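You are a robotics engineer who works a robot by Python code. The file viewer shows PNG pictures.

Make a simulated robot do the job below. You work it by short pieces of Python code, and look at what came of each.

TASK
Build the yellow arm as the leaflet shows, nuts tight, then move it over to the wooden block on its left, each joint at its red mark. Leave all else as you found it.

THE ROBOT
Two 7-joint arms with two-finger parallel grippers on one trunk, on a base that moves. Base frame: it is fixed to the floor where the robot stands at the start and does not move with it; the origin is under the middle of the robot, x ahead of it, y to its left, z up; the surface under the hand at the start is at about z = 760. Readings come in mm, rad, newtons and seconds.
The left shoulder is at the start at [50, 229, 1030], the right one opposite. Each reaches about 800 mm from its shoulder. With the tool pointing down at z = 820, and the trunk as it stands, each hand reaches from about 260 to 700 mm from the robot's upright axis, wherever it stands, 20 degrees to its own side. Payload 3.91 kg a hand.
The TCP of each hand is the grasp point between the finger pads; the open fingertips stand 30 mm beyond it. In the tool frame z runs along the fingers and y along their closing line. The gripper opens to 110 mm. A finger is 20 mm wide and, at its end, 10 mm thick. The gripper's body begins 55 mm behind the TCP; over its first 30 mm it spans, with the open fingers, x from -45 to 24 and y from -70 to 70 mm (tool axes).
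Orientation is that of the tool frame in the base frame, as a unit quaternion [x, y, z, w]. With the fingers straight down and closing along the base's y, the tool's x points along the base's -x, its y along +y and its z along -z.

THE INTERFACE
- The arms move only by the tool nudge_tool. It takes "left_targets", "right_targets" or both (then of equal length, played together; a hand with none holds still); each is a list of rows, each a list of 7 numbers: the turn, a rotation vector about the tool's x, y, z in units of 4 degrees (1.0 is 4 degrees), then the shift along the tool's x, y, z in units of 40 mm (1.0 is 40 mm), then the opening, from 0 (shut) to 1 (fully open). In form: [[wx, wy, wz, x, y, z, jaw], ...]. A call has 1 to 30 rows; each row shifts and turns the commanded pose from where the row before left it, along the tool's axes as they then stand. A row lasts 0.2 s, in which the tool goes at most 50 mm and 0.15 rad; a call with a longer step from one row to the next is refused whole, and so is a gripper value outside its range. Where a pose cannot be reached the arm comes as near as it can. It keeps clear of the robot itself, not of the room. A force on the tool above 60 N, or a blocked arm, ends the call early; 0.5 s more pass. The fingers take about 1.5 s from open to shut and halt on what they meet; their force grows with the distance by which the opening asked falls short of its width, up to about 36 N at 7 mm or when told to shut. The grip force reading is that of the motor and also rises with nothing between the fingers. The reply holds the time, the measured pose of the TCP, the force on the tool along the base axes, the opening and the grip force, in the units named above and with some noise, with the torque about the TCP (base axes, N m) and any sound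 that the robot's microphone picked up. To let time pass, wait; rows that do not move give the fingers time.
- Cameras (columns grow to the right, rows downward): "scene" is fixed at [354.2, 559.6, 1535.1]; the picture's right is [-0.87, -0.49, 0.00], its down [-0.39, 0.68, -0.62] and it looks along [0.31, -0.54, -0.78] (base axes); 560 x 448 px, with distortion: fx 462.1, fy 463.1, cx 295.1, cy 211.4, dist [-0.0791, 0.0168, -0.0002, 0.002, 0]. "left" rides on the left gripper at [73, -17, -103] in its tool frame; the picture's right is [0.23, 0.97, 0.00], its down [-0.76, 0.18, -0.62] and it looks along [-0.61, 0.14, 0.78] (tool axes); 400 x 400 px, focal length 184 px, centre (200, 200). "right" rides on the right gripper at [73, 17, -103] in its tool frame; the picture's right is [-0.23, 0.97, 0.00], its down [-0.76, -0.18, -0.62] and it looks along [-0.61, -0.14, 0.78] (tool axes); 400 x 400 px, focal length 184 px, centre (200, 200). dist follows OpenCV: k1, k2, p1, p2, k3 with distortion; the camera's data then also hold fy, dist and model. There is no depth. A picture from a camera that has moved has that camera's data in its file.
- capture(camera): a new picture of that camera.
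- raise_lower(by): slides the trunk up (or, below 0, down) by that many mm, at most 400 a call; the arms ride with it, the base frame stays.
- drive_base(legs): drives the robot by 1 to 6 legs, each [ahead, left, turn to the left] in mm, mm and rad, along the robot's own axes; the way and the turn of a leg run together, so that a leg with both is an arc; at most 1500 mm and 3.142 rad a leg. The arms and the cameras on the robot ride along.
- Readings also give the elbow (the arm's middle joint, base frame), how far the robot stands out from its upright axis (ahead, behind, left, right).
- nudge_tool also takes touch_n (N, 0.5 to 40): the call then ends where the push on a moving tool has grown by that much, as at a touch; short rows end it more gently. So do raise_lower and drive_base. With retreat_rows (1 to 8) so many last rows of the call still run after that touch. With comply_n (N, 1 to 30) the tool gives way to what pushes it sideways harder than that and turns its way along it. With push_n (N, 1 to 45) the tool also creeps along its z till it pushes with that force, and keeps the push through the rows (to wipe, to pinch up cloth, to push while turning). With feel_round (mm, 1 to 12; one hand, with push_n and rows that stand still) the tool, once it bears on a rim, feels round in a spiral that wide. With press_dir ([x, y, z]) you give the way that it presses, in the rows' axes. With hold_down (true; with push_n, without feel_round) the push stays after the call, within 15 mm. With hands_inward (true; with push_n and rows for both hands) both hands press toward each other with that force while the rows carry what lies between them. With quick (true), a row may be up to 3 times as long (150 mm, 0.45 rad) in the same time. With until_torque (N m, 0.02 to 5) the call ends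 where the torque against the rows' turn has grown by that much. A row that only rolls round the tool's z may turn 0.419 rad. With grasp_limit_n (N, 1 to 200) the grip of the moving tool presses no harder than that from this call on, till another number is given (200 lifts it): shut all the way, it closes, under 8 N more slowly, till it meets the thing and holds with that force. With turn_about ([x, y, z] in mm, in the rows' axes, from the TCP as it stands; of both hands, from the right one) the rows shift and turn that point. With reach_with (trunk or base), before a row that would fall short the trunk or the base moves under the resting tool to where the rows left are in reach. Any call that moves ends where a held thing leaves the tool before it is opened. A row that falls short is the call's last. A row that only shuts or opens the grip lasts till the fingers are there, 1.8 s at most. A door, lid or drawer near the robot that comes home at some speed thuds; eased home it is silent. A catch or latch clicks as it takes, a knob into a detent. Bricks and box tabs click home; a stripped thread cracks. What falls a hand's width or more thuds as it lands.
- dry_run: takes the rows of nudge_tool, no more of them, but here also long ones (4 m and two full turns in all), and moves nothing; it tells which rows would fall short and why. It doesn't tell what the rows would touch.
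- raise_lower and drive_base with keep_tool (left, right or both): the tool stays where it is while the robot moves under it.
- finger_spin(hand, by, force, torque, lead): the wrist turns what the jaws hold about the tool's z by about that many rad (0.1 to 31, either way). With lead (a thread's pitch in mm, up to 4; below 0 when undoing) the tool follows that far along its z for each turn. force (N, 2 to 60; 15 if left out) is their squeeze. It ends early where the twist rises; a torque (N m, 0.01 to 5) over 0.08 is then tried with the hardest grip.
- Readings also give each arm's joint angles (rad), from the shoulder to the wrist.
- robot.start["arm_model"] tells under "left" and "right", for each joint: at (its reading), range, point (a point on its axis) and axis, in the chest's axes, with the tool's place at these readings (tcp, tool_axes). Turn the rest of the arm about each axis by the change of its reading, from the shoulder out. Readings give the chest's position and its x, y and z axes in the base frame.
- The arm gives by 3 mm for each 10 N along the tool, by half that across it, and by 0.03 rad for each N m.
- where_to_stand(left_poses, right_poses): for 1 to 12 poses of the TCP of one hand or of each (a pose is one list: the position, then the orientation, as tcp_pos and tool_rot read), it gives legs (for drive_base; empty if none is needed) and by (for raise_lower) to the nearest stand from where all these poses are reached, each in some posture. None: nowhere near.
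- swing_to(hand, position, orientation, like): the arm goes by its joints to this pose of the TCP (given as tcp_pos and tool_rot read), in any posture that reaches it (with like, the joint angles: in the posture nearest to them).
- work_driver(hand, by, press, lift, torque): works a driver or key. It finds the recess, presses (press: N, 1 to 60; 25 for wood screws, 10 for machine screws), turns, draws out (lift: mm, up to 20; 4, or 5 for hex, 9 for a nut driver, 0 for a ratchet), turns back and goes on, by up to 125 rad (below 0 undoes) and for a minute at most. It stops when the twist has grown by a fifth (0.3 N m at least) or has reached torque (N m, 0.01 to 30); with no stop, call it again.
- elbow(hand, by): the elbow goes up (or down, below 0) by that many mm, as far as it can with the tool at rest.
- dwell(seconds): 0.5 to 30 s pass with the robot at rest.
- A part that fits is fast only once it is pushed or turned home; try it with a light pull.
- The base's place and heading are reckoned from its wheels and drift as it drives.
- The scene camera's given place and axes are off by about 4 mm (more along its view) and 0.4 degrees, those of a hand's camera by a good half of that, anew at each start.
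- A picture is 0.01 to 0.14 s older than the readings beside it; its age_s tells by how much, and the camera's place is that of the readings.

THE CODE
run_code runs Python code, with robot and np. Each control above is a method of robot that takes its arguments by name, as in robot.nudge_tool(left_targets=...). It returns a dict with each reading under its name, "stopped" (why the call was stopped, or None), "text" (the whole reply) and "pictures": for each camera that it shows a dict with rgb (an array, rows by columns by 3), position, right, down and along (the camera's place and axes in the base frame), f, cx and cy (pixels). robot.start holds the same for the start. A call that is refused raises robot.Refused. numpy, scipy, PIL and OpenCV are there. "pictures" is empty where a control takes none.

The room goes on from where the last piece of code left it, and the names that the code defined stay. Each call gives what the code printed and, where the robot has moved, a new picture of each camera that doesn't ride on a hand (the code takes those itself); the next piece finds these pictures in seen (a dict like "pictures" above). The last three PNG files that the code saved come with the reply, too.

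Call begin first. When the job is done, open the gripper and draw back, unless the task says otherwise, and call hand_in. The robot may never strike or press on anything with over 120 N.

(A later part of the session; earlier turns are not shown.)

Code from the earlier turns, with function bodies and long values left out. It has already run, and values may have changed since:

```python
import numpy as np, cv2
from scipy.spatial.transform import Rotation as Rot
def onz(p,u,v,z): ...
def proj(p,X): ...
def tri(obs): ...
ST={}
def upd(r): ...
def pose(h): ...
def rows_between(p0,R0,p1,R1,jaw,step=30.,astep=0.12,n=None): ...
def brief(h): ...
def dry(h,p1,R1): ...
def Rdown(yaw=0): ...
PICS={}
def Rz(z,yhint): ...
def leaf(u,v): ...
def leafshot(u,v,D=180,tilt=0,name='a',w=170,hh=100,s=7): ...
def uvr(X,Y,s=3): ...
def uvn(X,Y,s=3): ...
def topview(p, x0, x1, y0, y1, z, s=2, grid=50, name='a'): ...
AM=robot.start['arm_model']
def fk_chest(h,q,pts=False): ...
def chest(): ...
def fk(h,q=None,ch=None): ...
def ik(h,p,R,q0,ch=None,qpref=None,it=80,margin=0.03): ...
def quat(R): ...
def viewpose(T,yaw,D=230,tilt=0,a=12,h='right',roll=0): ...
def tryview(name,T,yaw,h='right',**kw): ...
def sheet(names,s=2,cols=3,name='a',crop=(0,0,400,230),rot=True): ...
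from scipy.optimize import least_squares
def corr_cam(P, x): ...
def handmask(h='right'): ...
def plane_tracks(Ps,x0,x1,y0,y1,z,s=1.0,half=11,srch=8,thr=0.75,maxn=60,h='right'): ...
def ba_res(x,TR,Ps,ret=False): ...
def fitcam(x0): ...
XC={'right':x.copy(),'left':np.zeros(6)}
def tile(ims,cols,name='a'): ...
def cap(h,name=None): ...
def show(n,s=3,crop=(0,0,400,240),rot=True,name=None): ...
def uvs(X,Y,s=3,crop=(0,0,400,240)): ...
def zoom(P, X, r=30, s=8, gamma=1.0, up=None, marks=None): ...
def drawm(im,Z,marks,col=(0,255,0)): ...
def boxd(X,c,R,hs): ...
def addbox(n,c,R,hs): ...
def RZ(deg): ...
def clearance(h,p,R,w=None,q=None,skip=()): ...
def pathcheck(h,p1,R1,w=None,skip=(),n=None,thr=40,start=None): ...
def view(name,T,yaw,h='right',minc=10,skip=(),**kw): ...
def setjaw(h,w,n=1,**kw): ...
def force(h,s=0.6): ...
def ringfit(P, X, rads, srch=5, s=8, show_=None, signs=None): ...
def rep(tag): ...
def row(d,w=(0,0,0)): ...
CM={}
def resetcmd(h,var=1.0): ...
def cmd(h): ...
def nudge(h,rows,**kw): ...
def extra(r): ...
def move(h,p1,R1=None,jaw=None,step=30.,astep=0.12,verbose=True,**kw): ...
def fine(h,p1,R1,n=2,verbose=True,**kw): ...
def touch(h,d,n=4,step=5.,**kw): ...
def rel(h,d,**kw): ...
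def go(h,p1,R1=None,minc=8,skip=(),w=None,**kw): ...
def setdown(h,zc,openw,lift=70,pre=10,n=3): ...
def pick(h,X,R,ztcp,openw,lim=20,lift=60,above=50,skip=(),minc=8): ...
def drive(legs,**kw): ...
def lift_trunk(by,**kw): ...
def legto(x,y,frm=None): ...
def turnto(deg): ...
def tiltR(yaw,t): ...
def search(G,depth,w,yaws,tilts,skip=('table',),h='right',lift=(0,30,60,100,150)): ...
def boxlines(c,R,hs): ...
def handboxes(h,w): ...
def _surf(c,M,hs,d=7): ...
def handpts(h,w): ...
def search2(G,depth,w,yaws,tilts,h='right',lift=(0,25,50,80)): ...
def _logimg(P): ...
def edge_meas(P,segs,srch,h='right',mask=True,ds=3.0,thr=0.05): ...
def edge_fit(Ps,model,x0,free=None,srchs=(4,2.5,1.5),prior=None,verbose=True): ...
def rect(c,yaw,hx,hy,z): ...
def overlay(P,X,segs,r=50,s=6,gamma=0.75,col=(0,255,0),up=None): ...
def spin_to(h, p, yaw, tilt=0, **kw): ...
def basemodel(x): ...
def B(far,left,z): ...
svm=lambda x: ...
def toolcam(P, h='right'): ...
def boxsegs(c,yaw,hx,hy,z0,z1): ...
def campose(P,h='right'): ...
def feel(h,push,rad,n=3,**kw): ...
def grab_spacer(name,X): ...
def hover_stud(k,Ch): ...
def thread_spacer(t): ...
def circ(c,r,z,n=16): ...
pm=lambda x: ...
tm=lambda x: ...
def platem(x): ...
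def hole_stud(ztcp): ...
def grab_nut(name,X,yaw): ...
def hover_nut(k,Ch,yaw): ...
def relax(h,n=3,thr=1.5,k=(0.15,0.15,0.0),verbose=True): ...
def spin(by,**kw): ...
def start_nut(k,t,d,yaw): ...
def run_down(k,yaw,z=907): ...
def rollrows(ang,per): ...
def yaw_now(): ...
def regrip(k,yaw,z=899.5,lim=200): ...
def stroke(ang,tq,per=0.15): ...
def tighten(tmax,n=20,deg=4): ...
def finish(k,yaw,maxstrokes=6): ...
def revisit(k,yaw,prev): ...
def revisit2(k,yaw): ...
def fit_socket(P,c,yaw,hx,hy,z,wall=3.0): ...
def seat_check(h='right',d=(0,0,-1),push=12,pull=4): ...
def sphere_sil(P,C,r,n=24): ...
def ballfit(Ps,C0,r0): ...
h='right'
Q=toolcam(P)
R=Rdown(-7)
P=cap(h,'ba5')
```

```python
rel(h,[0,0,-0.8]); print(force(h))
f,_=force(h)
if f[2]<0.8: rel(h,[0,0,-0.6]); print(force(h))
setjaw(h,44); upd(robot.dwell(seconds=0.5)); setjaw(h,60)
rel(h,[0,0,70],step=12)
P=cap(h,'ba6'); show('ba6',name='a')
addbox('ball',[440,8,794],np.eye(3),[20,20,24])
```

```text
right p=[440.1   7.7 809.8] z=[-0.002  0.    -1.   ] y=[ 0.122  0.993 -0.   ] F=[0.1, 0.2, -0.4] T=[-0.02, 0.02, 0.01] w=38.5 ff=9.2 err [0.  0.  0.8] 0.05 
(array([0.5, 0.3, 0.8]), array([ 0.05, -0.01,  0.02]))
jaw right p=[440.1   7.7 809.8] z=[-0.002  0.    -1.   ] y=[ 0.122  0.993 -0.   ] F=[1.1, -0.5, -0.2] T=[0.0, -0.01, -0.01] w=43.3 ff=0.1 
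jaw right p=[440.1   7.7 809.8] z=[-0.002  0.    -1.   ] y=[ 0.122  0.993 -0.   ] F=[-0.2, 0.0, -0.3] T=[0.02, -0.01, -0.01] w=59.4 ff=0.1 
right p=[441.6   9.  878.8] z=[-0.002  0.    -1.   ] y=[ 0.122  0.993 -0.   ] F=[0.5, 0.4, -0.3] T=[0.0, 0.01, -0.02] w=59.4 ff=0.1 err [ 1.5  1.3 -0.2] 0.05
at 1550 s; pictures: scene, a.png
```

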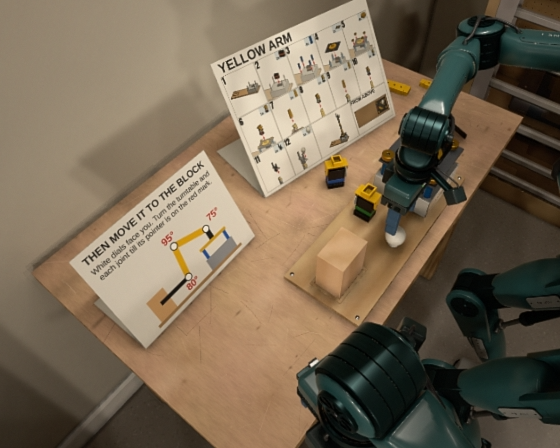

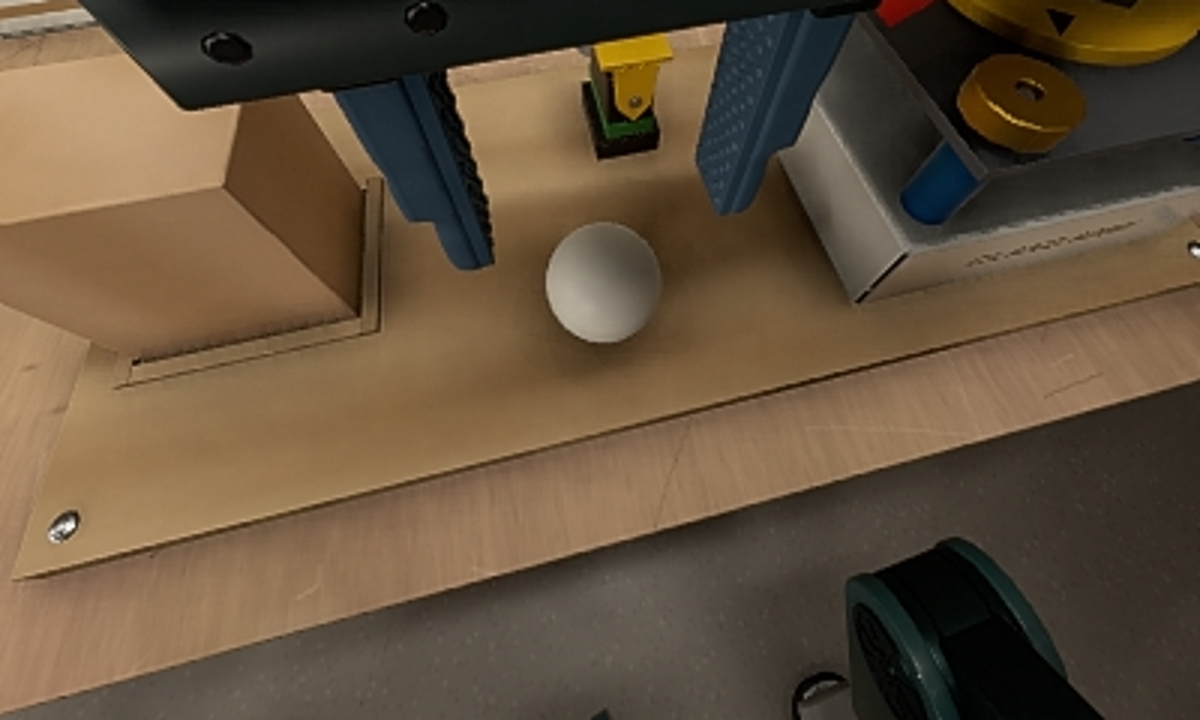

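```python
go(h,[440,8,1010],R,jaw=1.0)
T=[462.7,-159.7,954]
view('tw1',T,-47,D=170,a=10)
view('tw2',T,-137,D=170,a=10)
ims=[]
for n in('tw1','tw2'):
    ims.append(overlay(PICS[n],T,rect(T,132.9,15.2,7.2,954)+rect(T,132.9,18.2,10.2,954),r=40,s=6))
tile(ims,2,'a')
```

```text
right p=[ 440.4    8.3 1011.5] z=[ 0.006 -0.004 -1.   ] y=[ 0.122  0.993 -0.004] F=[-0.4, 0.8, 0.0] T=[-0.03, 0.0, -0.02] w=110.0 ff=0.1 err [0.4 0.3 1.5] 0.41 
   near {'block': (33, 'finger', np.float64(0.17))}
tw1 right p=[ 477.9 -204.8 1017.6] z=[-0.004 -0.    -1.   ] y=[ 0.729  0.685 -0.003] F=[0.2, -0.3, -0.1] T=[-0.01, 0.0, 0.01] w=110.0 ff=0.2
tw2 right p=[ 419.7 -175.3 1019.3] z=[ 0.001 -0.002 -1.   ] y=[ 0.68  -0.734  0.002] F=[-0.7, 0.0, 0.5] T=[0.01, 0.0, -0.02] w=110.0 ff=0.0
at 1558 s; pictures: scene, a.png
```

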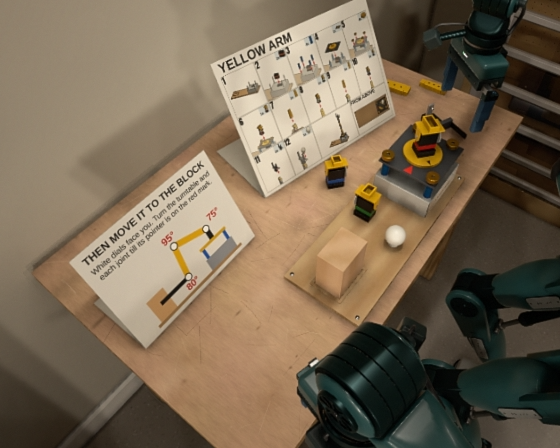

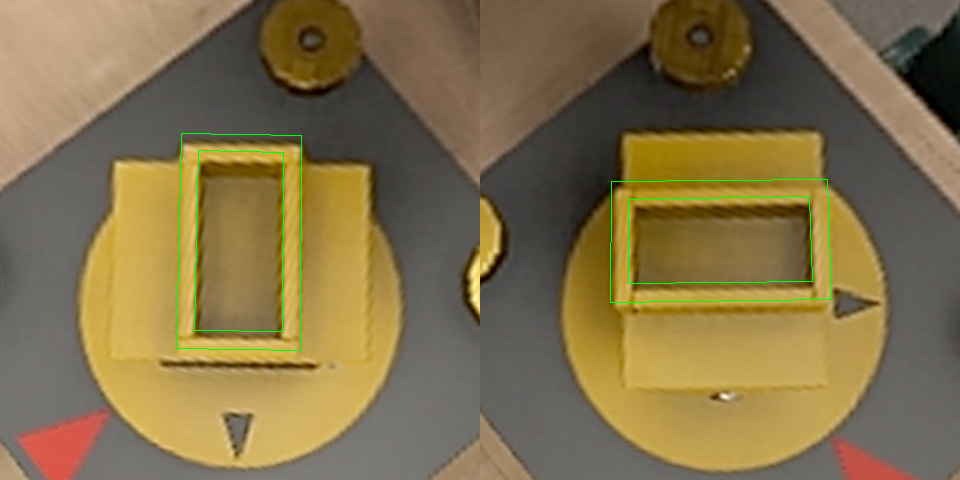

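```python
for n in('tw1','tw2'): print(fit_socket(PICS[n],T[:2],132.9,15.2,7.2,954))
spin_to(h,[470,-300,1020],-47)
go(h,[520,-430,950],Rdown(-30))
view('wl1',[637,-472,774],-10,D=170,a=22)
show('wl1',name='b')
topview(PICS['wl1'],490,700,-580,-410,774,s=5,grid=20,name='a')
```

```text
fit [ 461.5  -158.35  132.96] n 90 med 0.2
(array([ 461.501, -158.352,  132.963]), <PIL.Image.Image image mode=RGB size=560x560 at 0x7FE7DF709130>)
fit [ 463.23 -158.65  132.74] n 86 med 0.29
(array([ 463.228, -158.647,  132.743]), <PIL.Image.Image image mode=RGB size=560x560 at 0x7FE7DF7098B0>)
right p=[ 469.3 -300.4 1018.9] z=[-0.002  0.001 -1.   ] y=[ 0.73   0.683 -0.001] F=[0.0, 0.8, 0.2] T=[-0.03, 0.04, 0.01] w=110.0 ff=0.0 err [-0.7 -0.4 -1.1] 0.14 
right p=[ 521.7 -431.   950.9] z=[-0.003 -0.005 -1.   ] y=[ 0.5    0.866 -0.006] F=[0.2, 0.5, -0.9] T=[0.03, 0.0, 0.01] w=110.0 ff=0.0 err [ 1.7 -1.   0.9] 0.36 
wl1 right p=[ 643.5 -492.4  827.4] z=[-0.002  0.    -1.   ] y=[ 0.175  0.985 -0.   ] F=[0.1, -0.5, 0.7] T=[0.04, -0.01, 0.02] w=110.0 ff=0.0
at 1565 s; pictures: scene, b.png, a.png
```

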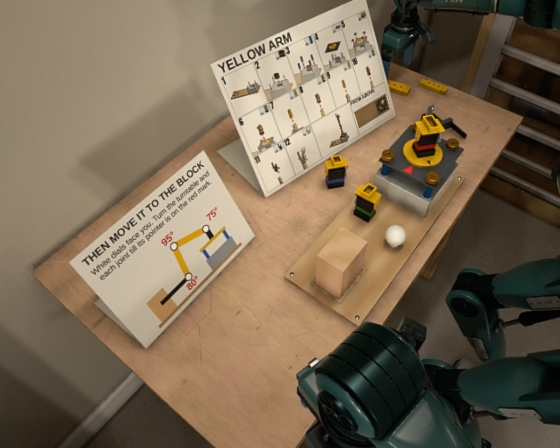

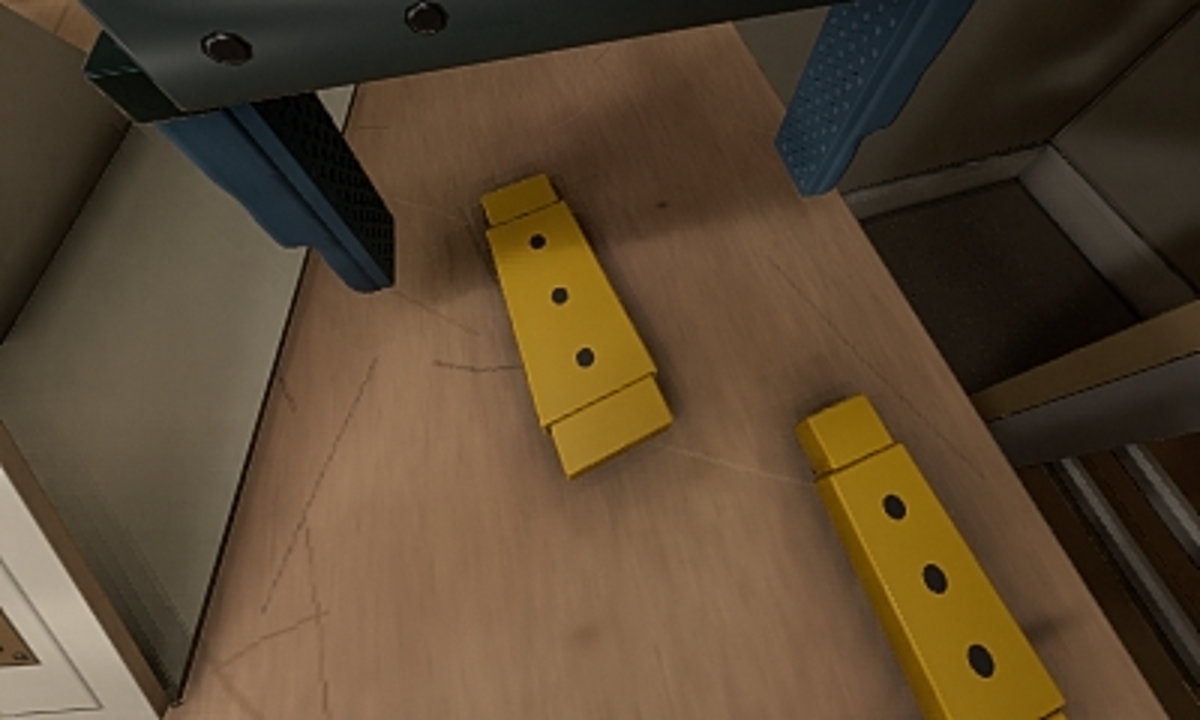

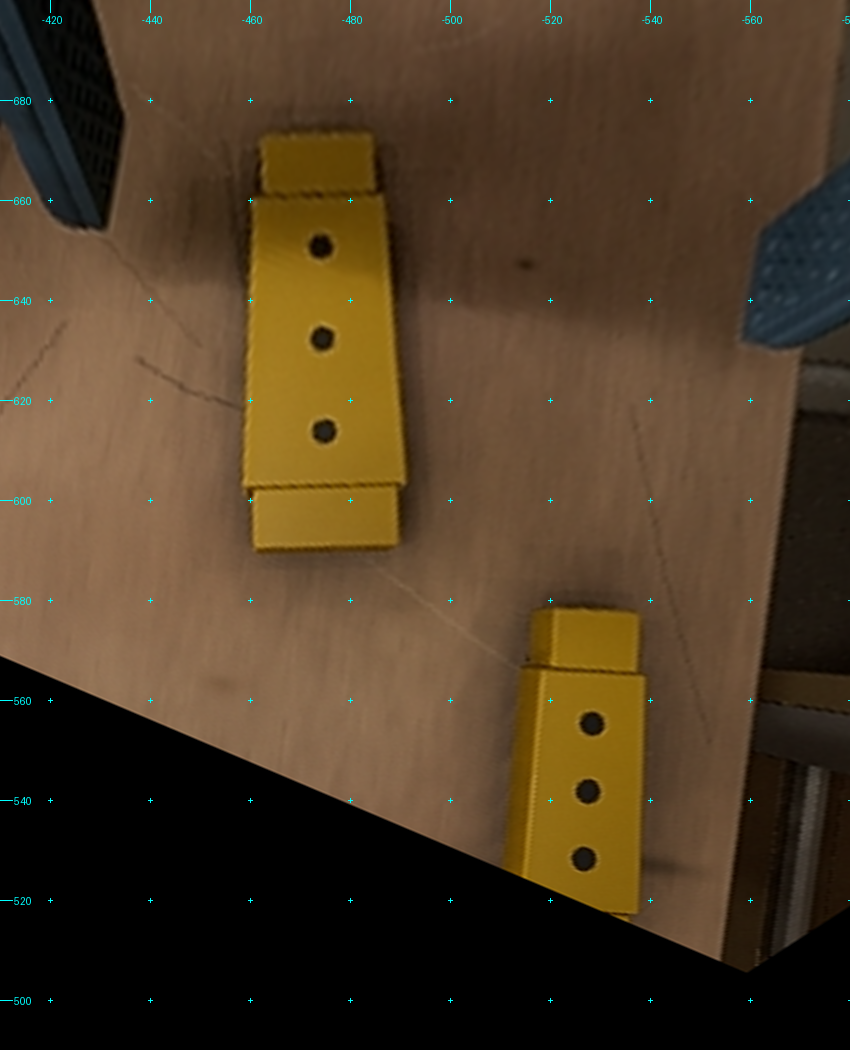

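```python
TW=np.array([462.45,-159.35]); AL=132.9
rel(h,[0,0,50])
view('wl2',[632,-474,772],-90,D=170,a=12,tilt=25)
show('wl2',name='b')
def Rhor(az,down=0,up=True):
    z=np.array([np.cos(np.radians(az))*np.cos(np.radians(down)),np.sin(np.radians(az))*np.cos(np.radians(down)),-np.sin(np.radians(down))])
    y=np.array([np.sin(np.radians(az)),-np.cos(np.radians(az)),0.])*(1 if up else -1)
    return Rz(z,y)
print(Rhor(0))
q=np.array(ST['right_joint angles']); c,C=chest(); print(fk(h)[2])
def tryik(p,R,ch=None,n=25,seed=0):
    rng=np.random.default_rng(seed); lo,hi=np.array(AM[h]['range']).T; out=[]
    for i in range(n):
        q0=lo+(hi-lo)*rng.random(7) if i else np.array(ST['right_joint angles'])
        q,e,ea=ik(h,np.array(p,float),R,q0,ch,it=50)
        if e<1 and ea<0.01: out.append((round(float(np.minimum(q-lo,hi-q).min()),2),np.round(q,2),np.round(fk(h,q,ch)[2][3])))
    out.sort(key=lambda a:-a[0]); return out
for dz in(0,100):
  for dn in(0,20,40):
    Rf=Rhor(42.9,dn); p=np.r_[TW,990]-Rf[:,2]*24
    o=tryik(p,Rf,(c+[0,0,dz],C)); print(dz,dn,len(o),o[:3])
```

```text
right p=[ 644.  -489.6  877.6] z=[-0.002  0.    -1.   ] y=[ 0.175  0.985 -0.   ] F=[0.0, 0.2, 0.2] T=[0.03, 0.04, 0.0] w=110.0 ff=0.0 err [ 0.6  1.5 -0.5] 0.12 
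wl2 right p=[ 614.1 -481.   845.3] z=[-0.003 -0.423 -0.906] y=[ 1.    -0.001 -0.003] F=[-0.3, -0.3, 0.3] T=[0.01, 0.01, -0.03] w=110.0 ff=0.1
[[ 0.  0.  1.]
 [ 0. -1.  0.]
 [ 1.  0. -0.]]
[[ 134.344 -201.665 1126.1  ]
 [ 134.518 -266.065 1126.1  ]
 [ 190.82  -339.046 1113.335]
 [ 337.348 -496.748 1080.12 ]
 [ 431.246 -478.05  1058.881]
 [ 614.701 -399.029 1017.448]
 [ 614.588 -422.26   967.595]]
0 0 0 []
0 20 0 []
0 40 0 []
100 0 15 [(0.24, array([ 0.34,  1.22, -1.25,  2.27, -1.58, -0.54, -0.8 ]), array([ 183., -551., 1112.])), (0.24, array([-0.17,  1.07, -0.65,  2.27, -1.75, -0.27, -0.74]), array([ 123., -532., 1066.])), (0.24, array([-0.44,  0.72, -0.25,  2.27,  1.99, -0.15,  1.65]), array([  53., -468., 1004.]))]
100 20 16 [(0.07, array([-0.37,  0.26,  0.03,  2.45, -2.23,  0.99, -0.58]), array([  46., -347.,  940.])), (0.07, array([ 0.6 ,  1.3 , -1.31,  2.45,  2.76,  0.45,  1.38]), array([ 196., -560., 1146.])), (0.07, array([ 1.66,  1.18, -2.47,  2.45, -0.77, -0.65, -1.17]), array([ 267., -547., 1222.]))]
100 40 0 []
at 1570 s; pictures: scene, b.png
```

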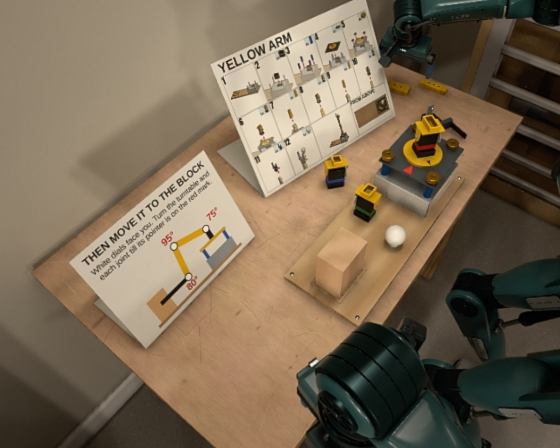

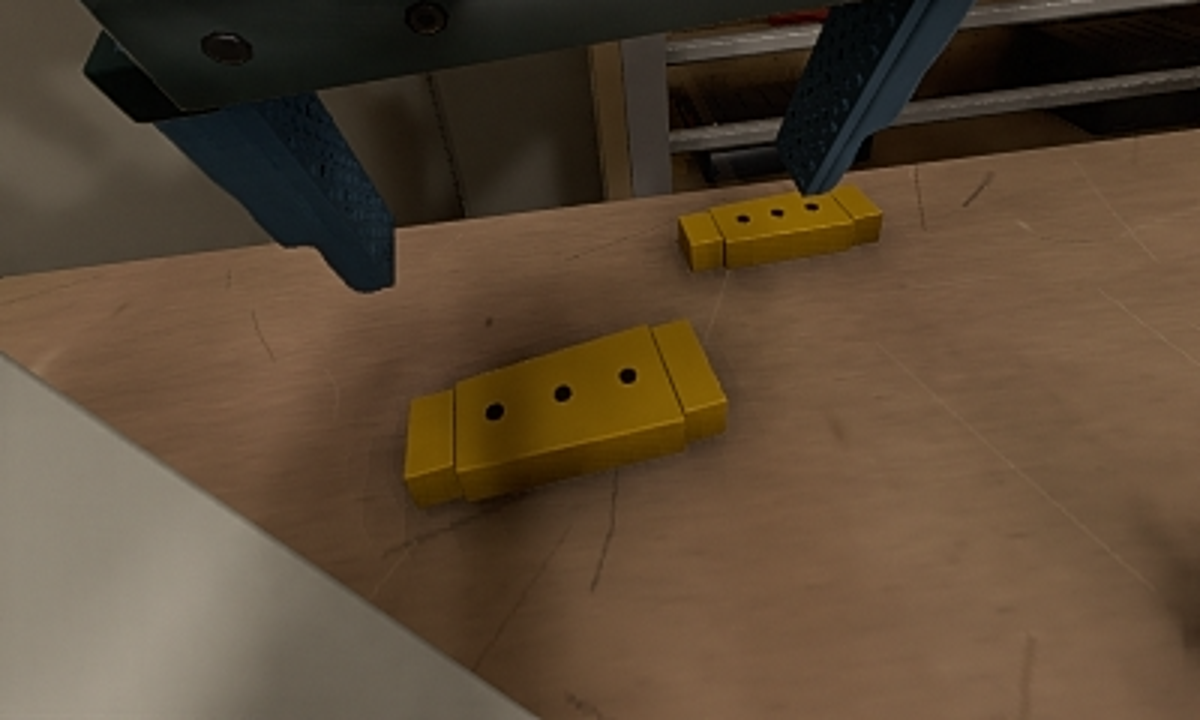

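```python
def dots(P,guess,rad=4):
    out=[]
    g=P['rgb'].astype(float)[...,0]
    for u,v in guess:
        for it in range(3):
            ui,vi=int(round(u)),int(round(v)); Y,X=np.mgrid[vi-rad-2:vi+rad+3,ui-rad-2:ui+rad+3]
            a=g[Y,X]; d=np.hypot(X-u,Y-v); bg=np.median(a[(d>rad)&(d<rad+2)]); w=np.clip(bg*0.85-a,0,None)*(d<=rad+0.5)
            u,v=(w*X).sum()/w.sum(),(w*Y).sum()/w.sum()
        out.append((u,v))
    return out
d1=dots(PICS['wl1'],[uvs(538,242),uvs(560,296),uvs(585,358)])
d2=dots(PICS['wl2'],[uvs(494,412),uvs(562,394),uvs(628,376)])
for a,b in zip(d1,d2):
    print(tri([(PICS['wl1'],*a),(PICS['wl2'],*b)]), onz(PICS['wl1'],*a,776), onz(PICS['wl2'],*b,776))
print(clearance(h,*pose(h),q=ST['right_joint angles']))
go(h,[590,-500,880],Rdown(-90))
print(ST['right_joint angles'])
def linksegs(x,w0,w1,L,t0,t1,zt,th=16):
    c=np.array([x[0],x[1],0.]); M=RZ(x[2]); P=lambda a,b,z:c+M@np.array([a,b,0])+[0,0,z]
    S=[(P(-L/2,w0/2,zt),P(L/2,w1/2,zt)),(P(-L/2,-w0/2,zt),P(L/2,-w1/2,zt)),(P(-L/2,w0/2,zt),P(-L/2,-w0/2,zt)),(P(L/2,w1/2,zt),P(L/2,-w1/2,zt))]
    return S
```

```text
(array([ 653.3  , -474.704,  770.39 ]), [0.75, 0.75]) [ 649.793 -473.952  776.   ] [ 653.091 -470.991  776.   ]
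(array([ 634.242, -475.017,  770.67 ]), [0.74, 0.74]) [ 631.555 -474.259  776.   ] [ 634.777 -471.47   776.   ]
(array([ 615.275, -475.433,  770.796]), [0.75, 0.75]) [ 613.281 -474.649  776.   ] [ 616.521 -471.94   776.   ]
{'leaf1': (11, 'body'), 'leaf2': (477, 'cam'), 'table': (54, 'finger'), 'wall': (249, 'finger'), 'base': (171, 'cam'), 'block': (424, 'cam'), 'green': (315, 'cam'), 'bench': (694, 'upper'), 'bottle': (766, 'upper'), 'chest': (1198, 'upper'), 'plate': (155, 'cam'), 'claw': (55, 'finger'), 'clawb': (75, 'finger'), 'studFR': (161, 'cam'), 'studNL': (299, 'cam'), 'studNR': (230, 'cam'), 'studFL': (235, 'cam'), 'tower': (217, 'forearm'), 'blue': (240, 'cam'), 'ball': (377, 'cam')}
right p=[ 589.1 -498.5  880.6] z=[ 0.003 -0.003 -1.   ] y=[1.    0.003 0.003] F=[-0.3, 1.5, 0.2] T=[0.01, -0.02, 0.01] w=110.0 ff=0.0 err [-0.9  1.5  0.6] 0.28 
   near {'leaf1': (31, 'cam', np.float64(0.33))}
[1.335, 1.093, -1.398, 1.276, -1.667, 1.503, -1.395]
at 1571 s; pictures: scene
```

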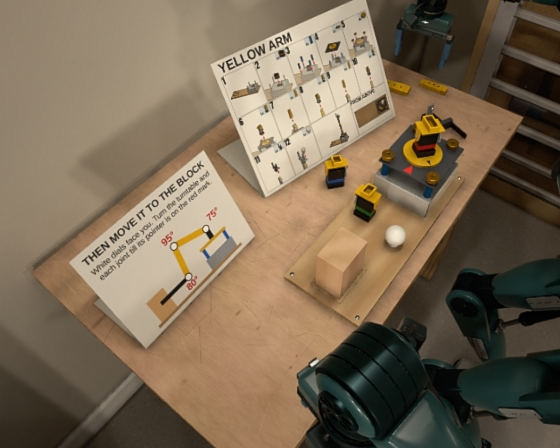

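```python
print(XC)
spin_to(h,[610,-490,860],-178.8)
go(h,[634.8,-474.3,835],Rdown(-178.8),jaw=56/110); fine(h,[634.8,-474.3,835],Rdown(-178.8)); upd(robot.dwell(seconds=0.5))
P=cap(h,'wl3'); show('wl3',name='a'); print(ST['right_joint angles'])
```

```text
{'right': array([ 0.073, -0.105, -0.926,  0.003,  0.006, -0.001]), 'left': array([0., 0., 0., 0., 0., 0.])}
right p=[ 610.6 -489.1  860.7] z=[-0.004 -0.002 -1.   ] y=[ 0.018 -1.     0.002] F=[0.5, 0.2, -0.2] T=[-0.04, -0.01, 0.02] w=110.0 ff=0.0 err [0.6 0.9 0.7] 0.31 
   near {'leaf1': (29, 'cam', np.float64(0.5))}
right p=[ 637.  -476.3  835.4] z=[-0.     0.006 -1.   ] y=[ 0.016 -1.    -0.006] F=[0.1, -0.7, 0.7] T=[0.05, -0.05, 0.0] w=95.0 ff=0.1 err [ 2.2 -2.   0.4] 0.45 
   near {'leaf1': (11, 'finger', np.float64(1.0))}
fine right p=[ 634.3 -474.2  833.5] z=[ 0.002 -0.002 -1.   ] y=[ 0.024 -1.     0.002] F=[-0.1, 0.1, -0.2] T=[-0.01, 0.02, 0.01] w=79.8 ff=0.0 err [-0.5  0.1 -1.5] 0.24
[1.258, 0.883, -1.374, 1.018, -1.716, 1.428, 0.105]
at 1576 s; pictures: scene, a.png
```

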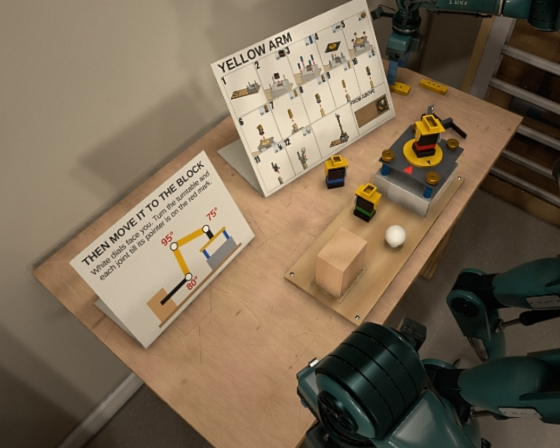

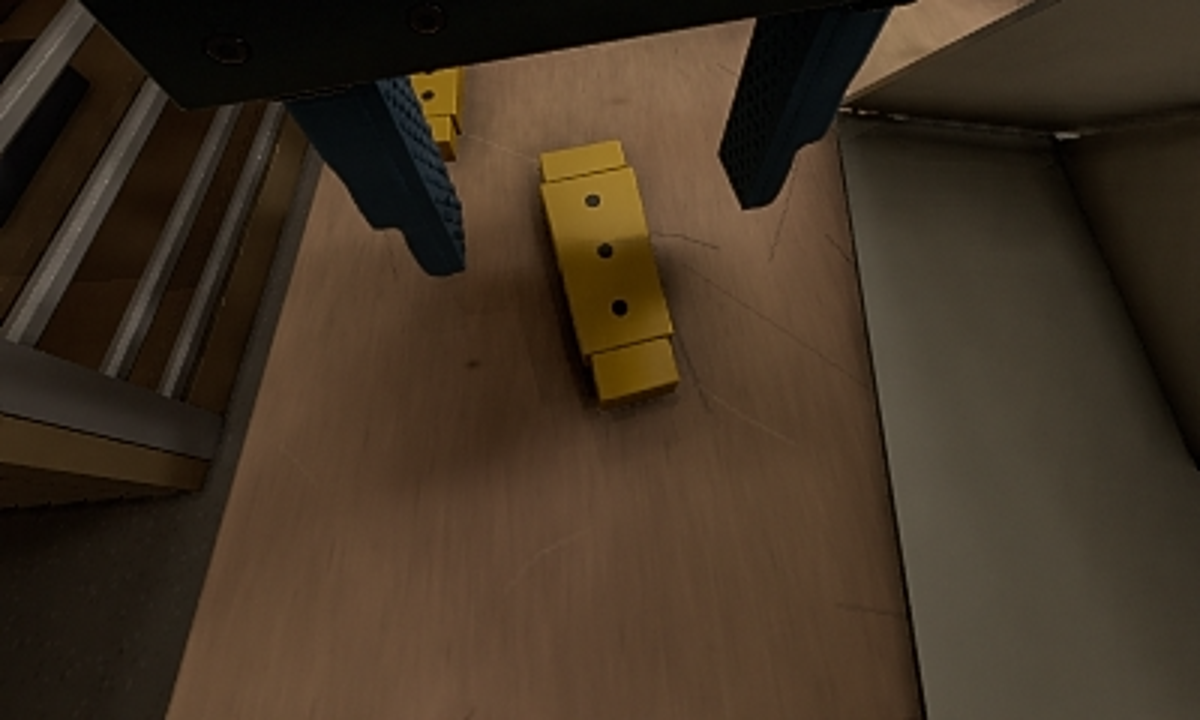

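```python
d3=dots(PICS['wl3'],[uvs(620,308),uvs(605,251),uvs(592,201)])
def ba(Ps,ds,X0,free=(3,),verbose=True):
    X0=np.array(X0,float); n=len(X0)
    def res(y):
        X=y[:3*n].reshape(n,3); x=np.zeros(6); x[list(free)]=y[3*n:]
        return np.concatenate([(proj(corr_cam(P,x),X)-np.array(d)).ravel() for P,d in zip(Ps,ds)])
    s=least_squares(res,np.r_[X0.ravel(),np.zeros(len(free))],x_scale=np.r_[np.ones(3*n),[0.005]*len(free)])
    if verbose: print(s.x[:3*n].reshape(n,3),s.x[3*n:],np.abs(s.fun).mean())
    return s.x
X0=[[653,-474,775],[634,-474,775],[615,-475,775]]
Ps=[PICS[n] for n in('wl1','wl2','wl3')]
ba(Ps,[d1,d2,d3],X0,free=());ba(Ps,[d1,d2,d3],X0,free=(3,));ba(Ps,[d1,d2,d3],X0,free=(3,4))
for a in d3: print(onz(PICS['wl3'],*a,775))
```

```text
[[ 652.674 -473.873  772.033]
 [ 633.882 -474.392  771.887]
 [ 614.972 -474.845  771.968]] [] 0.5795527437812361
[[ 652.38  -473.859  774.214]
 [ 633.802 -474.377  774.104]
 [ 615.12  -474.826  774.232]] [-0.006] 0.5633568573119061
[[ 652.379 -473.86   774.19 ]
 [ 633.799 -474.377  774.079]
 [ 615.114 -474.827  774.207]] [-0.006 -0.   ] 0.5645177329537334
[ 653.096 -473.895  775.   ]
[ 634.825 -474.332  775.   ]
[ 616.138 -474.685  775.   ]
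at 1576 s; pictures: none, as the robot has not moved
```

```python
Rg=Rdown(-178.6)
setjaw(h,50)
GW=pick(h,[633.8,-474.4],Rg,792.5,50,lim=200,lift=40,above=35)
P=cap(h,'wl4'); show('wl4',crop=(0,40,400,280),name='a'); print(GW)
```

```text
jaw right p=[ 634.2 -474.4  833.5] z=[ 0.002 -0.002 -1.   ] y=[ 0.022 -1.     0.002] F=[0.2, 0.0, -0.7] T=[-0.03, 0.0, -0.01] w=50.3 ff=0.1 
touch none moved [ -0.6   1.7 -33.5] right p=[ 633.4 -473.6  793.3] z=[ 0.002 -0.002 -1.   ] y=[ 0.022 -1.     0.002] F=[-0.1, 0.4, 0.5] T=[0.0, 0.03, -0.02] w=50.3 ff=0.1 
fine right p=[ 633.4 -473.6  793.3] z=[ 0.002 -0.002 -1.   ] y=[ 0.022 -1.     0.002] F=[-0.1, 0.4, 0.5] T=[0.0, 0.03, -0.02] w=50.3 ff=0.1 err [-0.4  0.8  0.8] 0.21
jaw right p=[ 633.4 -473.5  793.3] z=[ 0.002 -0.002 -1.   ] y=[ 0.022 -1.     0.002] F=[0.1, -0.4, 0.2] T=[0.01, 0.01, -0.01] w=30.1 ff=35.5 
right p=[ 634.1 -474.   834.6] z=[ 0.002 -0.002 -1.   ] y=[ 0.024 -1.     0.002] F=[0.7, 0.0, 0.1] T=[-0.01, 0.01, 0.0] w=30.1 ff=35.9 err [0.4 0.3 2. ] 0.13 
(array([ 633.729, -474.258,  792.642]), array([[ 1.   ,  0.024,  0.   ],
       [ 0.024, -1.   , -0.   ],
       [ 0.   ,  0.   , -1.   ]]))
at 1583 s; pictures: scene, a.png
```

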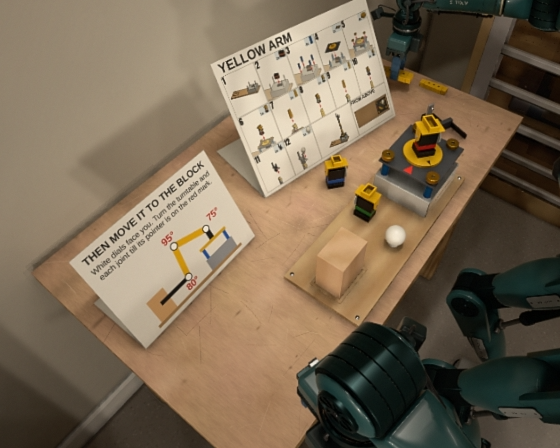

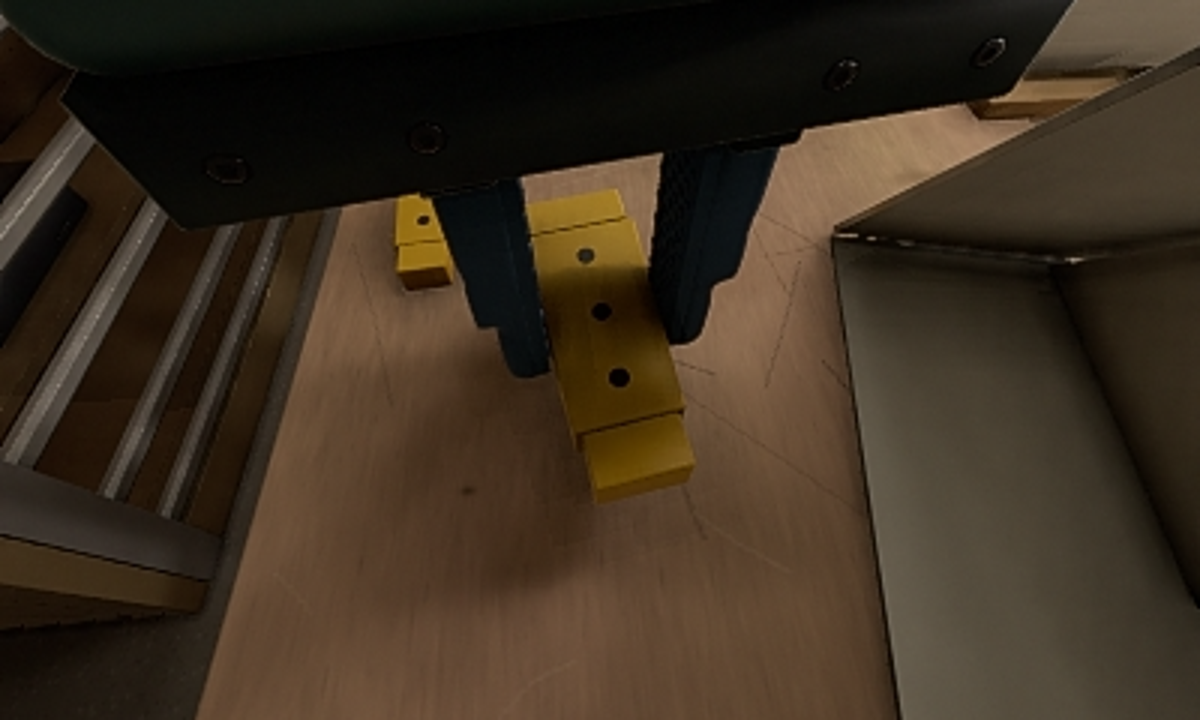

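```python
cr=(0,40,400,280)
d4=dots(P,[uvs(620,378,3,cr),uvs(602,312,3,cr),uvs(585,255,3,cr)]); Q=toolcam(P)
for z in(18,19,20): print(z,[np.round(onz(Q,*a,z),2) for a in d4])
go(h,[580,-490,900],Rg,step=20)
def plan(h,poses,q=None,ch=None,verbose=True):
    p0,R0=pose(h); q=np.array(ST[h+'_joint angles']) if q is None else q
    for p1,R1 in poses:
        p1=np.array(p1,float); rv=Rot.from_matrix(R0.T@R1).as_rotvec(); worst=0; best={}
        for t in np.linspace(0,1,13)[1:]:
            p=p0+(p1-p0)*t; R=R0@Rot.from_rotvec(rv*t).as_matrix()
            q,e,ea=ik(h,p,R,q,ch,it=20,margin=0.0); worst=max(worst,e+300*ea)
        print(np.round(q,2),'err',round(worst,1),'elbow',np.round(fk(h,q,ch)[2][3]))
        p0,R0=p1,R1
    return q
c,C=chest()
Rf=Rhor(42.9); pf=np.r_[TW,1010]-Rf[:,2]*25
plan(h,[([580,-470,980],Rhor(0,45)),([600,-430,1000],Rhor(0,0))])
print(robot.dry_run(right_targets=rows_between(*pose(h),np.array([580,-470,980.]),Rhor(0,45),0))['text'])
```

```text
18 [array([21.5 ,  0.85, 18.  ]), array([ 3.18,  0.71, 18.  ]), array([-14.87,   1.12,  18.  ])]
19 [array([21.07,  0.72, 19.  ]), array([ 2.59,  0.57, 19.  ]), array([-15.6 ,   0.99,  19.  ])]
20 [array([20.64,  0.58, 20.  ]), array([ 2.01,  0.44, 20.  ]), array([-16.33,   0.86,  20.  ])]
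right p=[ 579.6 -488.   901.3] z=[ 0.002 -0.002 -1.   ] y=[ 0.022 -1.     0.002] F=[-0.7, -0.4, 0.1] T=[0.0, 0.07, -0.01] w=30.1 ff=35.9 err [-0.4  2.   1.3] 0.21 
   near {'leaf1': (27, 'body', np.float64(0.25))}
[ 1.22  1.54 -1.27  1.96 -2.    0.84  0.59] err 0.0 elbow [ 164. -575. 1126.]
[ 2.49  1.94 -2.57  2.15 -2.86  0.32  1.  ] err 98.7 elbow [  86. -559. 1039.]
every row is in reach
at 1585 s; pictures: scene
```

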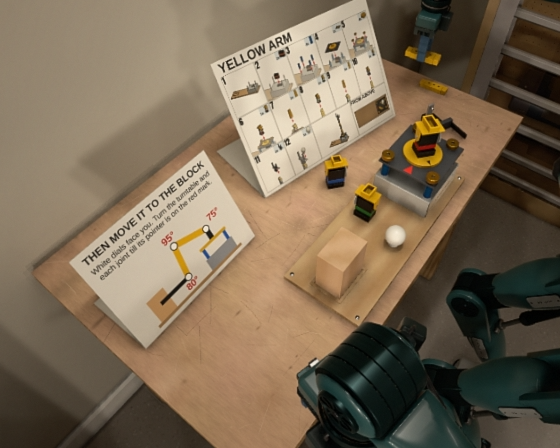

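```python
c,C=chest(); bx,by,_=ST['robot x, y, heading']
q=np.array(ST['right_joint angles']); p,R=pose(h)
for st in[(0,-230,0),(-30,-200,0),(-30,-230,60),(-60,-160,0)]:
    d=np.array([st[0]-bx,st[1]-by,st[2]]); ch=(c+d,C)
    qq=q.copy(); p0,R0=p+d,R; print(st)
    for p1,R1 in[([500,-430,980],Rhor(20,45)),([480,-300,1020],Rhor(42.9,0)),(pf+[0,0,20],Rf),(pf-[0,0,30],Rf)]:
        p1=np.array(p1,float); rv=Rot.from_matrix(R0.T@R1).as_rotvec(); worst=0
        for t in np.linspace(0,1,13)[1:]:
            qq,e,ea=ik(h,p0+(p1-p0)*t,R0@Rot.from_rotvec(rv*t).as_matrix(),qq,ch,it=20,margin=0.0); worst=max(worst,e+300*ea)
        print('  ',np.round(qq,2),round(worst,1),np.round(fk(h,qq,ch)[2][3])); p0,R0=p1,R1
P=PICS['wl2']; show('wl2',crop=(0,0,400,400),s=2,name='a')
```

```text
(0, -230, 0)
   [ 1.25  1.08 -1.26  2.15 -2.22  1.09  0.81] 0.0 [ 207. -724. 1086.]
   [ 0.49  0.75 -0.73  2.2  -2.86  0.43  0.62] 0.0 [ 174. -663.  931.]
   [ 0.16 -0.09 -0.54  2.19 -2.86  0.82 -0.19] 0.0 [ 114. -423.  829.]
   [ 0.08 -0.01 -0.56  2.12 -2.82  0.64 -0.23] 0.0 [  90. -446.  823.]
(-30, -200, 0)
   [ 1.25  1.1  -1.25  2.02 -2.13  1.01  0.66] 0.0 [ 172. -698. 1088.]
   [ 0.62  0.88 -0.83  2.09 -2.86  0.28  0.76] 0.0 [ 154. -659.  969.]
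   [ 0.38  0.24 -0.64  2.14 -2.86  0.7   0.2 ] 0.0 [ 148. -493.  855.]
   [ 0.27  0.25 -0.64  2.07 -2.86  0.54  0.13] 0.0 [ 117. -496.  843.]
(-30, -230, 60)
   [ 1.15  1.01 -1.31  2.   -2.34  0.95  0.79] 0.0 [ 188. -712. 1121.]
   [ 0.44  0.69 -0.76  1.99 -2.86  0.24  0.52] 0.0 [ 138. -646.  972.]
   [ 0.22  0.1  -0.62  2.   -2.86  0.54 -0.03] 0.0 [ 103. -481.  892.]
   [ 0.17  0.14 -0.66  1.9  -2.85  0.37 -0.05] 0.0 [  88. -493.  889.]
(-60, -160, 0)
   [ 1.25  1.12 -1.23  1.87 -2.02  0.94  0.48] 0.0 [ 138. -660. 1089.]
   [ 0.74  0.98 -0.92  1.97 -2.73  0.12  0.73] 0.0 [ 125. -638. 1001.]
   [ 0.58  0.53 -0.77  2.09 -2.86  0.54  0.52] 0.0 [ 152. -534.  908.]
   [ 0.43  0.48 -0.73  2.02 -2.86  0.41  0.38] 0.0 [ 121. -522.  882.]
at 1585 s; pictures: a.png
```

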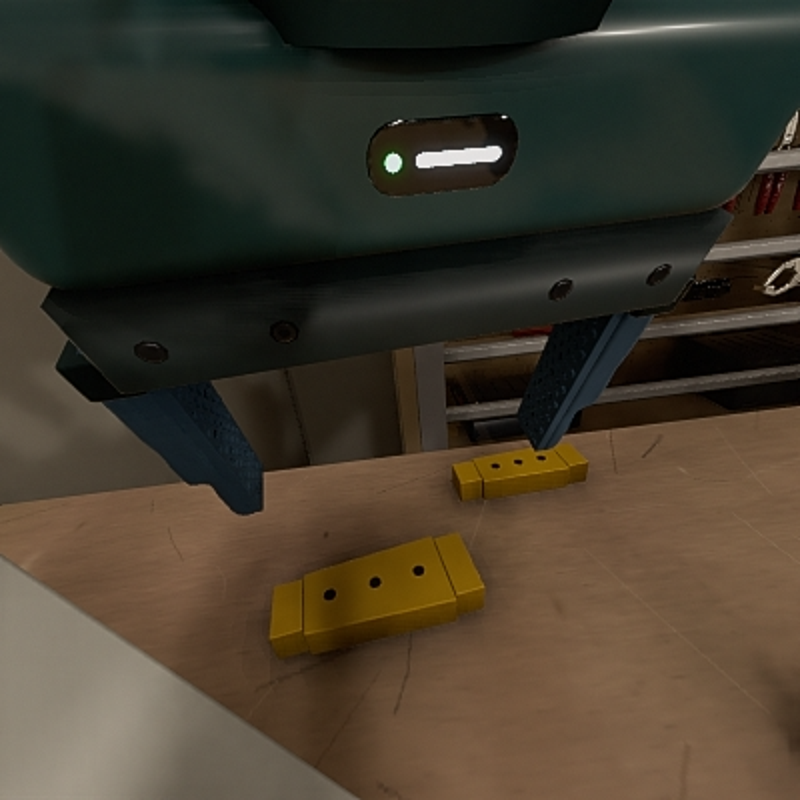

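```python
ch=(c+[0,0,148],C)
for nm,pp in(('ins',np.r_[TW,983]-Rf[:,2]*25),('pre',np.r_[TW,1030]-Rf[:,2]*25),('free',np.array([500,-300,1040.]))):
    print(nm,pp)
    for q0 in([0.34,1.22,-1.25,2.2,-1.58,-0.6,-0.8],[0.8,1.3,-1.6,2.2,-1.3,-0.6,-0.8],[-0.1,1.0,-0.7,2.2,-1.7,-0.4,-0.8]):
        qq,e,ea=ik(h,pp,Rf,np.array(q0),ch); print('  ',np.round(qq,2),round(e,1),np.round(fk(h,qq,ch)[2][[3,5]]).tolist())
print(ST['trunk travel'] if 'trunk travel' in ST else [k for k in ST])
```

```text
ins [ 444.136 -176.368  983.   ]
   [ 0.31  1.12 -1.32  2.08 -1.8  -0.61 -0.64] 0.0 [[186.0, -536.0, 1135.0], [305.0, -306.0, 983.0]]
   [ 0.64  1.13 -1.71  2.08 -1.69 -0.75 -0.68] 0.0 [[223.0, -537.0, 1156.0], [305.0, -306.0, 983.0]]
   [-0.05  1.03 -0.88  2.08 -2.03 -0.42 -0.5 ] 0.0 [[139.0, -524.0, 1106.0], [305.0, -306.0, 983.0]]
pre [ 444.136 -176.368 1030.   ]
   [ 0.34  1.2  -1.28  2.23 -1.63 -0.55 -0.76] 0.0 [[183.0, -548.0, 1159.0], [305.0, -306.0, 1030.0]]
   [ 0.69  1.22 -1.67  2.23 -1.57 -0.68 -0.77] 0.0 [[214.0, -550.0, 1180.0], [305.0, -306.0, 1030.0]]
   [-0.1   1.09 -0.76  2.23 -1.79 -0.34 -0.69] 0.0 [[134.0, -535.0, 1123.0], [305.0, -306.0, 1030.0]]
free [ 500. -300. 1040.]
   [ 0.48  1.42 -1.27  1.98 -2.16 -0.63  0.06] 0.0 [[170.0, -570.0, 1225.0], [361.0, -429.0, 1040.0]]
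   [ 0.82  1.43 -1.63  1.98 -2.09 -0.67  0.01] 0.0 [[180.0, -570.0, 1235.0], [361.0, -429.0, 1040.0]]
   [ 0.1   1.39 -0.85  1.98 -2.26 -0.57  0.13] 0.0 [[155.0, -568.0, 1210.0], [361.0, -429.0, 1040.0]]
['stopped', 'text', 't', 'left_tcp_pos', 'left_tool_rot', 'left_contact_force', 'left_wrist_torque', 'left_grip_width', 'left_finger_force', 'left_joint angles', 'left_elbow', 'right_tcp_pos', 'right_tool_rot', 'right_contact_force', 'right_wrist_torque', 'right_grip_width', 'right_finger_force', 'right_joint angles', 'right_elbow', 'trunk travel left (down, up)', 'robot x, y, heading', 'stands out', 'chest position', 'chest axes', 'arm_model', "right joints allow a turn about the tool's z of", 'right hand out of reach, approached as far as the arm can', 'left_mean force', 'right_mean force', "left joints allow a turn about the tool's z of", 'stopped in row 7 (right hand)', 'stopped in row 9 (right hand)', 'stopped in row 10 (right hand)', 'stopped in row 8 (right hand)', 'stopped in row 4 (right hand)', 'the right tool went since the first touch', 'heard', 'stopped in row 3 (right hand)', 'stopped in row 6 (right hand)', 'stopped in row 5 (right hand)', 'stopped in row 2 (right hand)', 'stopped in row 11 (right hand)', 'stopped in row 14 (right hand)', 'stopped in row 20 (right hand)', 'stopped in row 13 (right hand)', 'fingers rolled', 'strokes', 'stopped in row 19 (right hand)']
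at 1585 s; pictures: none, as the robot has not moved
```

```python
print(ST['trunk travel left (down, up)'])
lift_trunk(145); print(brief(h),ST['right_joint angles'])
go(h,[560,-420,1050],Rhor(42.9,45)); print(ST['right_joint angles'],ST['right_elbow'],ST['chest position'])
print(dry(h,[500,-300,1045],Rf))
plan(h,[([500,-300,1045],Rf)])
```

```text
[-348.0, 155.0]
trunk None [84.4, -38.3, 1270.8] 
right p=[ 579.8 -489.3 1044.6] z=[ 0.002 -0.002 -1.   ] y=[ 0.022 -1.     0.002] F=[0.7, 0.5, 0.2] T=[-0.02, 0.0, -0.01] w=30.1 ff=35.4 [1.381, 1.129, -1.41, 1.365, -1.649, 1.541, 0.209]
right p=[ 560.7 -419.1 1050.1] z=[ 0.515  0.486 -0.706] y=[ 0.685 -0.729 -0.002] F=[-0.4, 0.2, -1.2] T=[-0.02, 0.0, -0.03] w=30.1 ff=36.4 err [0.7 0.9 0.1] 0.36 
[1.087, 1.492, -1.326, 1.766, -1.122, 0.688, -0.771] [175.1, -574.6, 1254.6] [84.3, -38.3, 1270.8]
every row is in reach
[-0.04  1.4  -0.66  2.02  0.86  0.53 -2.98] err 0.0 elbow [ 149. -570. 1205.]
at 1589 s; pictures: scene
```

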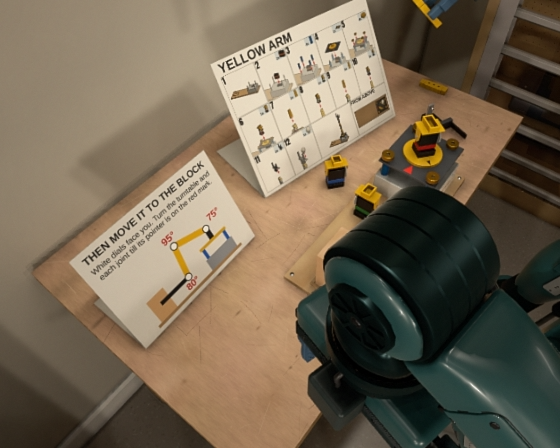

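```python
print(ST['left_elbow'],ST['left_joint angles'])
pl,Rl=cmd('left'); go('left',[300,500,1010],Rl); print(ST['left_elbow'])
def swing(h,p,R,like,minc=25,do=True,skip=()):
    p=np.array(p,float); q0=np.array(ST[h+'_joint angles']); q1,e,ea=ik(h,p,R,np.array(like,float)); best={}; zs=[]
    for t in np.linspace(0,1,21):
        q=q0+(q1-q0)*t; pp,RR,_,_=fk(h,q); zs.append(pp)
        for k,v in clearance(h,pp,RR,None,q,skip).items():
            if k not in best or v[0]<best[k][0]: best[k]=v+(round(t,2),)
    print('q1',np.round(q1,2),round(e,1),{k:v for k,v in best.items() if v[0]<70},'range',np.round(np.min(zs,0)),np.round(np.max(zs,0)))
    if e>1 or min(v[0] for v in best.values())<minc: raise RuntimeError('no')
    if do:
        r=upd(robot.swing_to(hand=h,position=[float(x) for x in p],orientation=quat(R),like=[float(x) for x in q1])); CM.pop(h,None)
        print(r['stopped'],brief(h),ST[h+'_joint angles'],extra(r))
swing(h,[500,-300,1050],Rf,[0.7,1.43,-1.5,1.98,-2.1,-0.65,0.0])
```

```text
[91.8, 496.1, 1231.5] [2.227, 1.815, -1.81, 2.077, -1.508, 1.995, -1.676]
left p=[ 298.4  500.7 1007.6] z=[-0.001  0.002 -1.   ] y=[-0.922  0.387  0.002] F=[0.2, 0.1, 0.5] T=[0.0, 0.0, 0.0] w=109.9 ff=0.0 err [-1.6  0.7 -2.4] 0.0 
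[0.4, 468.3, 1223.5]
q1 [ 0.72  1.47 -1.49  2.03 -2.1  -0.63  0.04] 0.0 {} range [ 500. -421. 1020.] [ 575. -300. 1051.]
Traceback (most recent call last):
  File "code151", line 14, in <module>
    swing(h,[500,-300,1050],Rf,[0.7,1.43,-1.5,1.98,-2.1,-0.65,0.0])
    ~~~~~^^^^^^^^^^^^^^^^^^^^^^^^^^^^^^^^^^^^^^^^^^^^^^^^^^^^^^^^^^
  File "code151", line 12, in swing
    r=upd(robot.swing_to(hand=h,position=[float(x) for x in p],orientation=quat(R),like=[float(x) for x in q1])); CM.pop(h,None)
          ~~~~~~~~~~~~~~^^^^^^^^^^^^^^^^^^^^^^^^^^^^^^^^^^^^^^^^^^^^^^^^^^^^^^^^^^^^^^^^^^^^^^^^^^^^^^^^^^^^^^^
Refused: it found no way there; nothing moved
at 1591 s; pictures: scene
```

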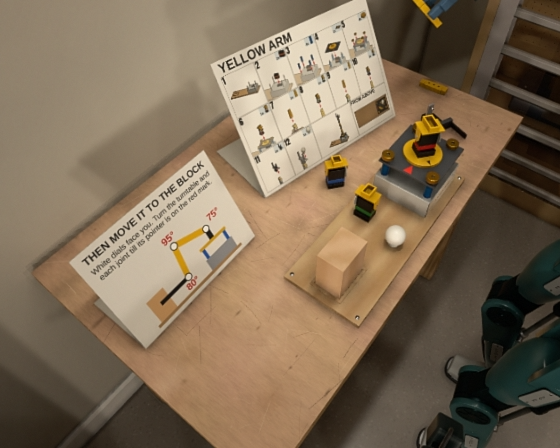

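```python
for tgt in([560,-400,1060],[540,-360,1080],[560,-420,1040]):
    try:
        swing(h,tgt,Rf,[0.8,1.45,-1.4,1.95,-2.0,-0.6,0.0]); break
    except Exception as e: print(tgt,e)
```

```text
q1 [ 0.85  1.45 -1.47  1.65 -2.48 -0.76  0.59] 0.0 {} range [ 560. -475. 1040.] [ 618. -400. 1064.]
[560, -400, 1060] it found no way there; nothing moved
q1 [ 0.83  1.51 -1.45  1.86 -2.37 -0.65  0.45] 0.0 {} range [ 540. -448. 1041.] [ 599. -360. 1080.]
[540, -360, 1080] it found no way there; nothing moved
q1 [ 0.82  1.41 -1.49  1.55 -2.5  -0.85  0.61] 0.0 {} range [ 560. -489. 1036.] [ 623. -420. 1051.]
[560, -420, 1040] it found no way there; nothing moved
at 1591 s; pictures: scene
```

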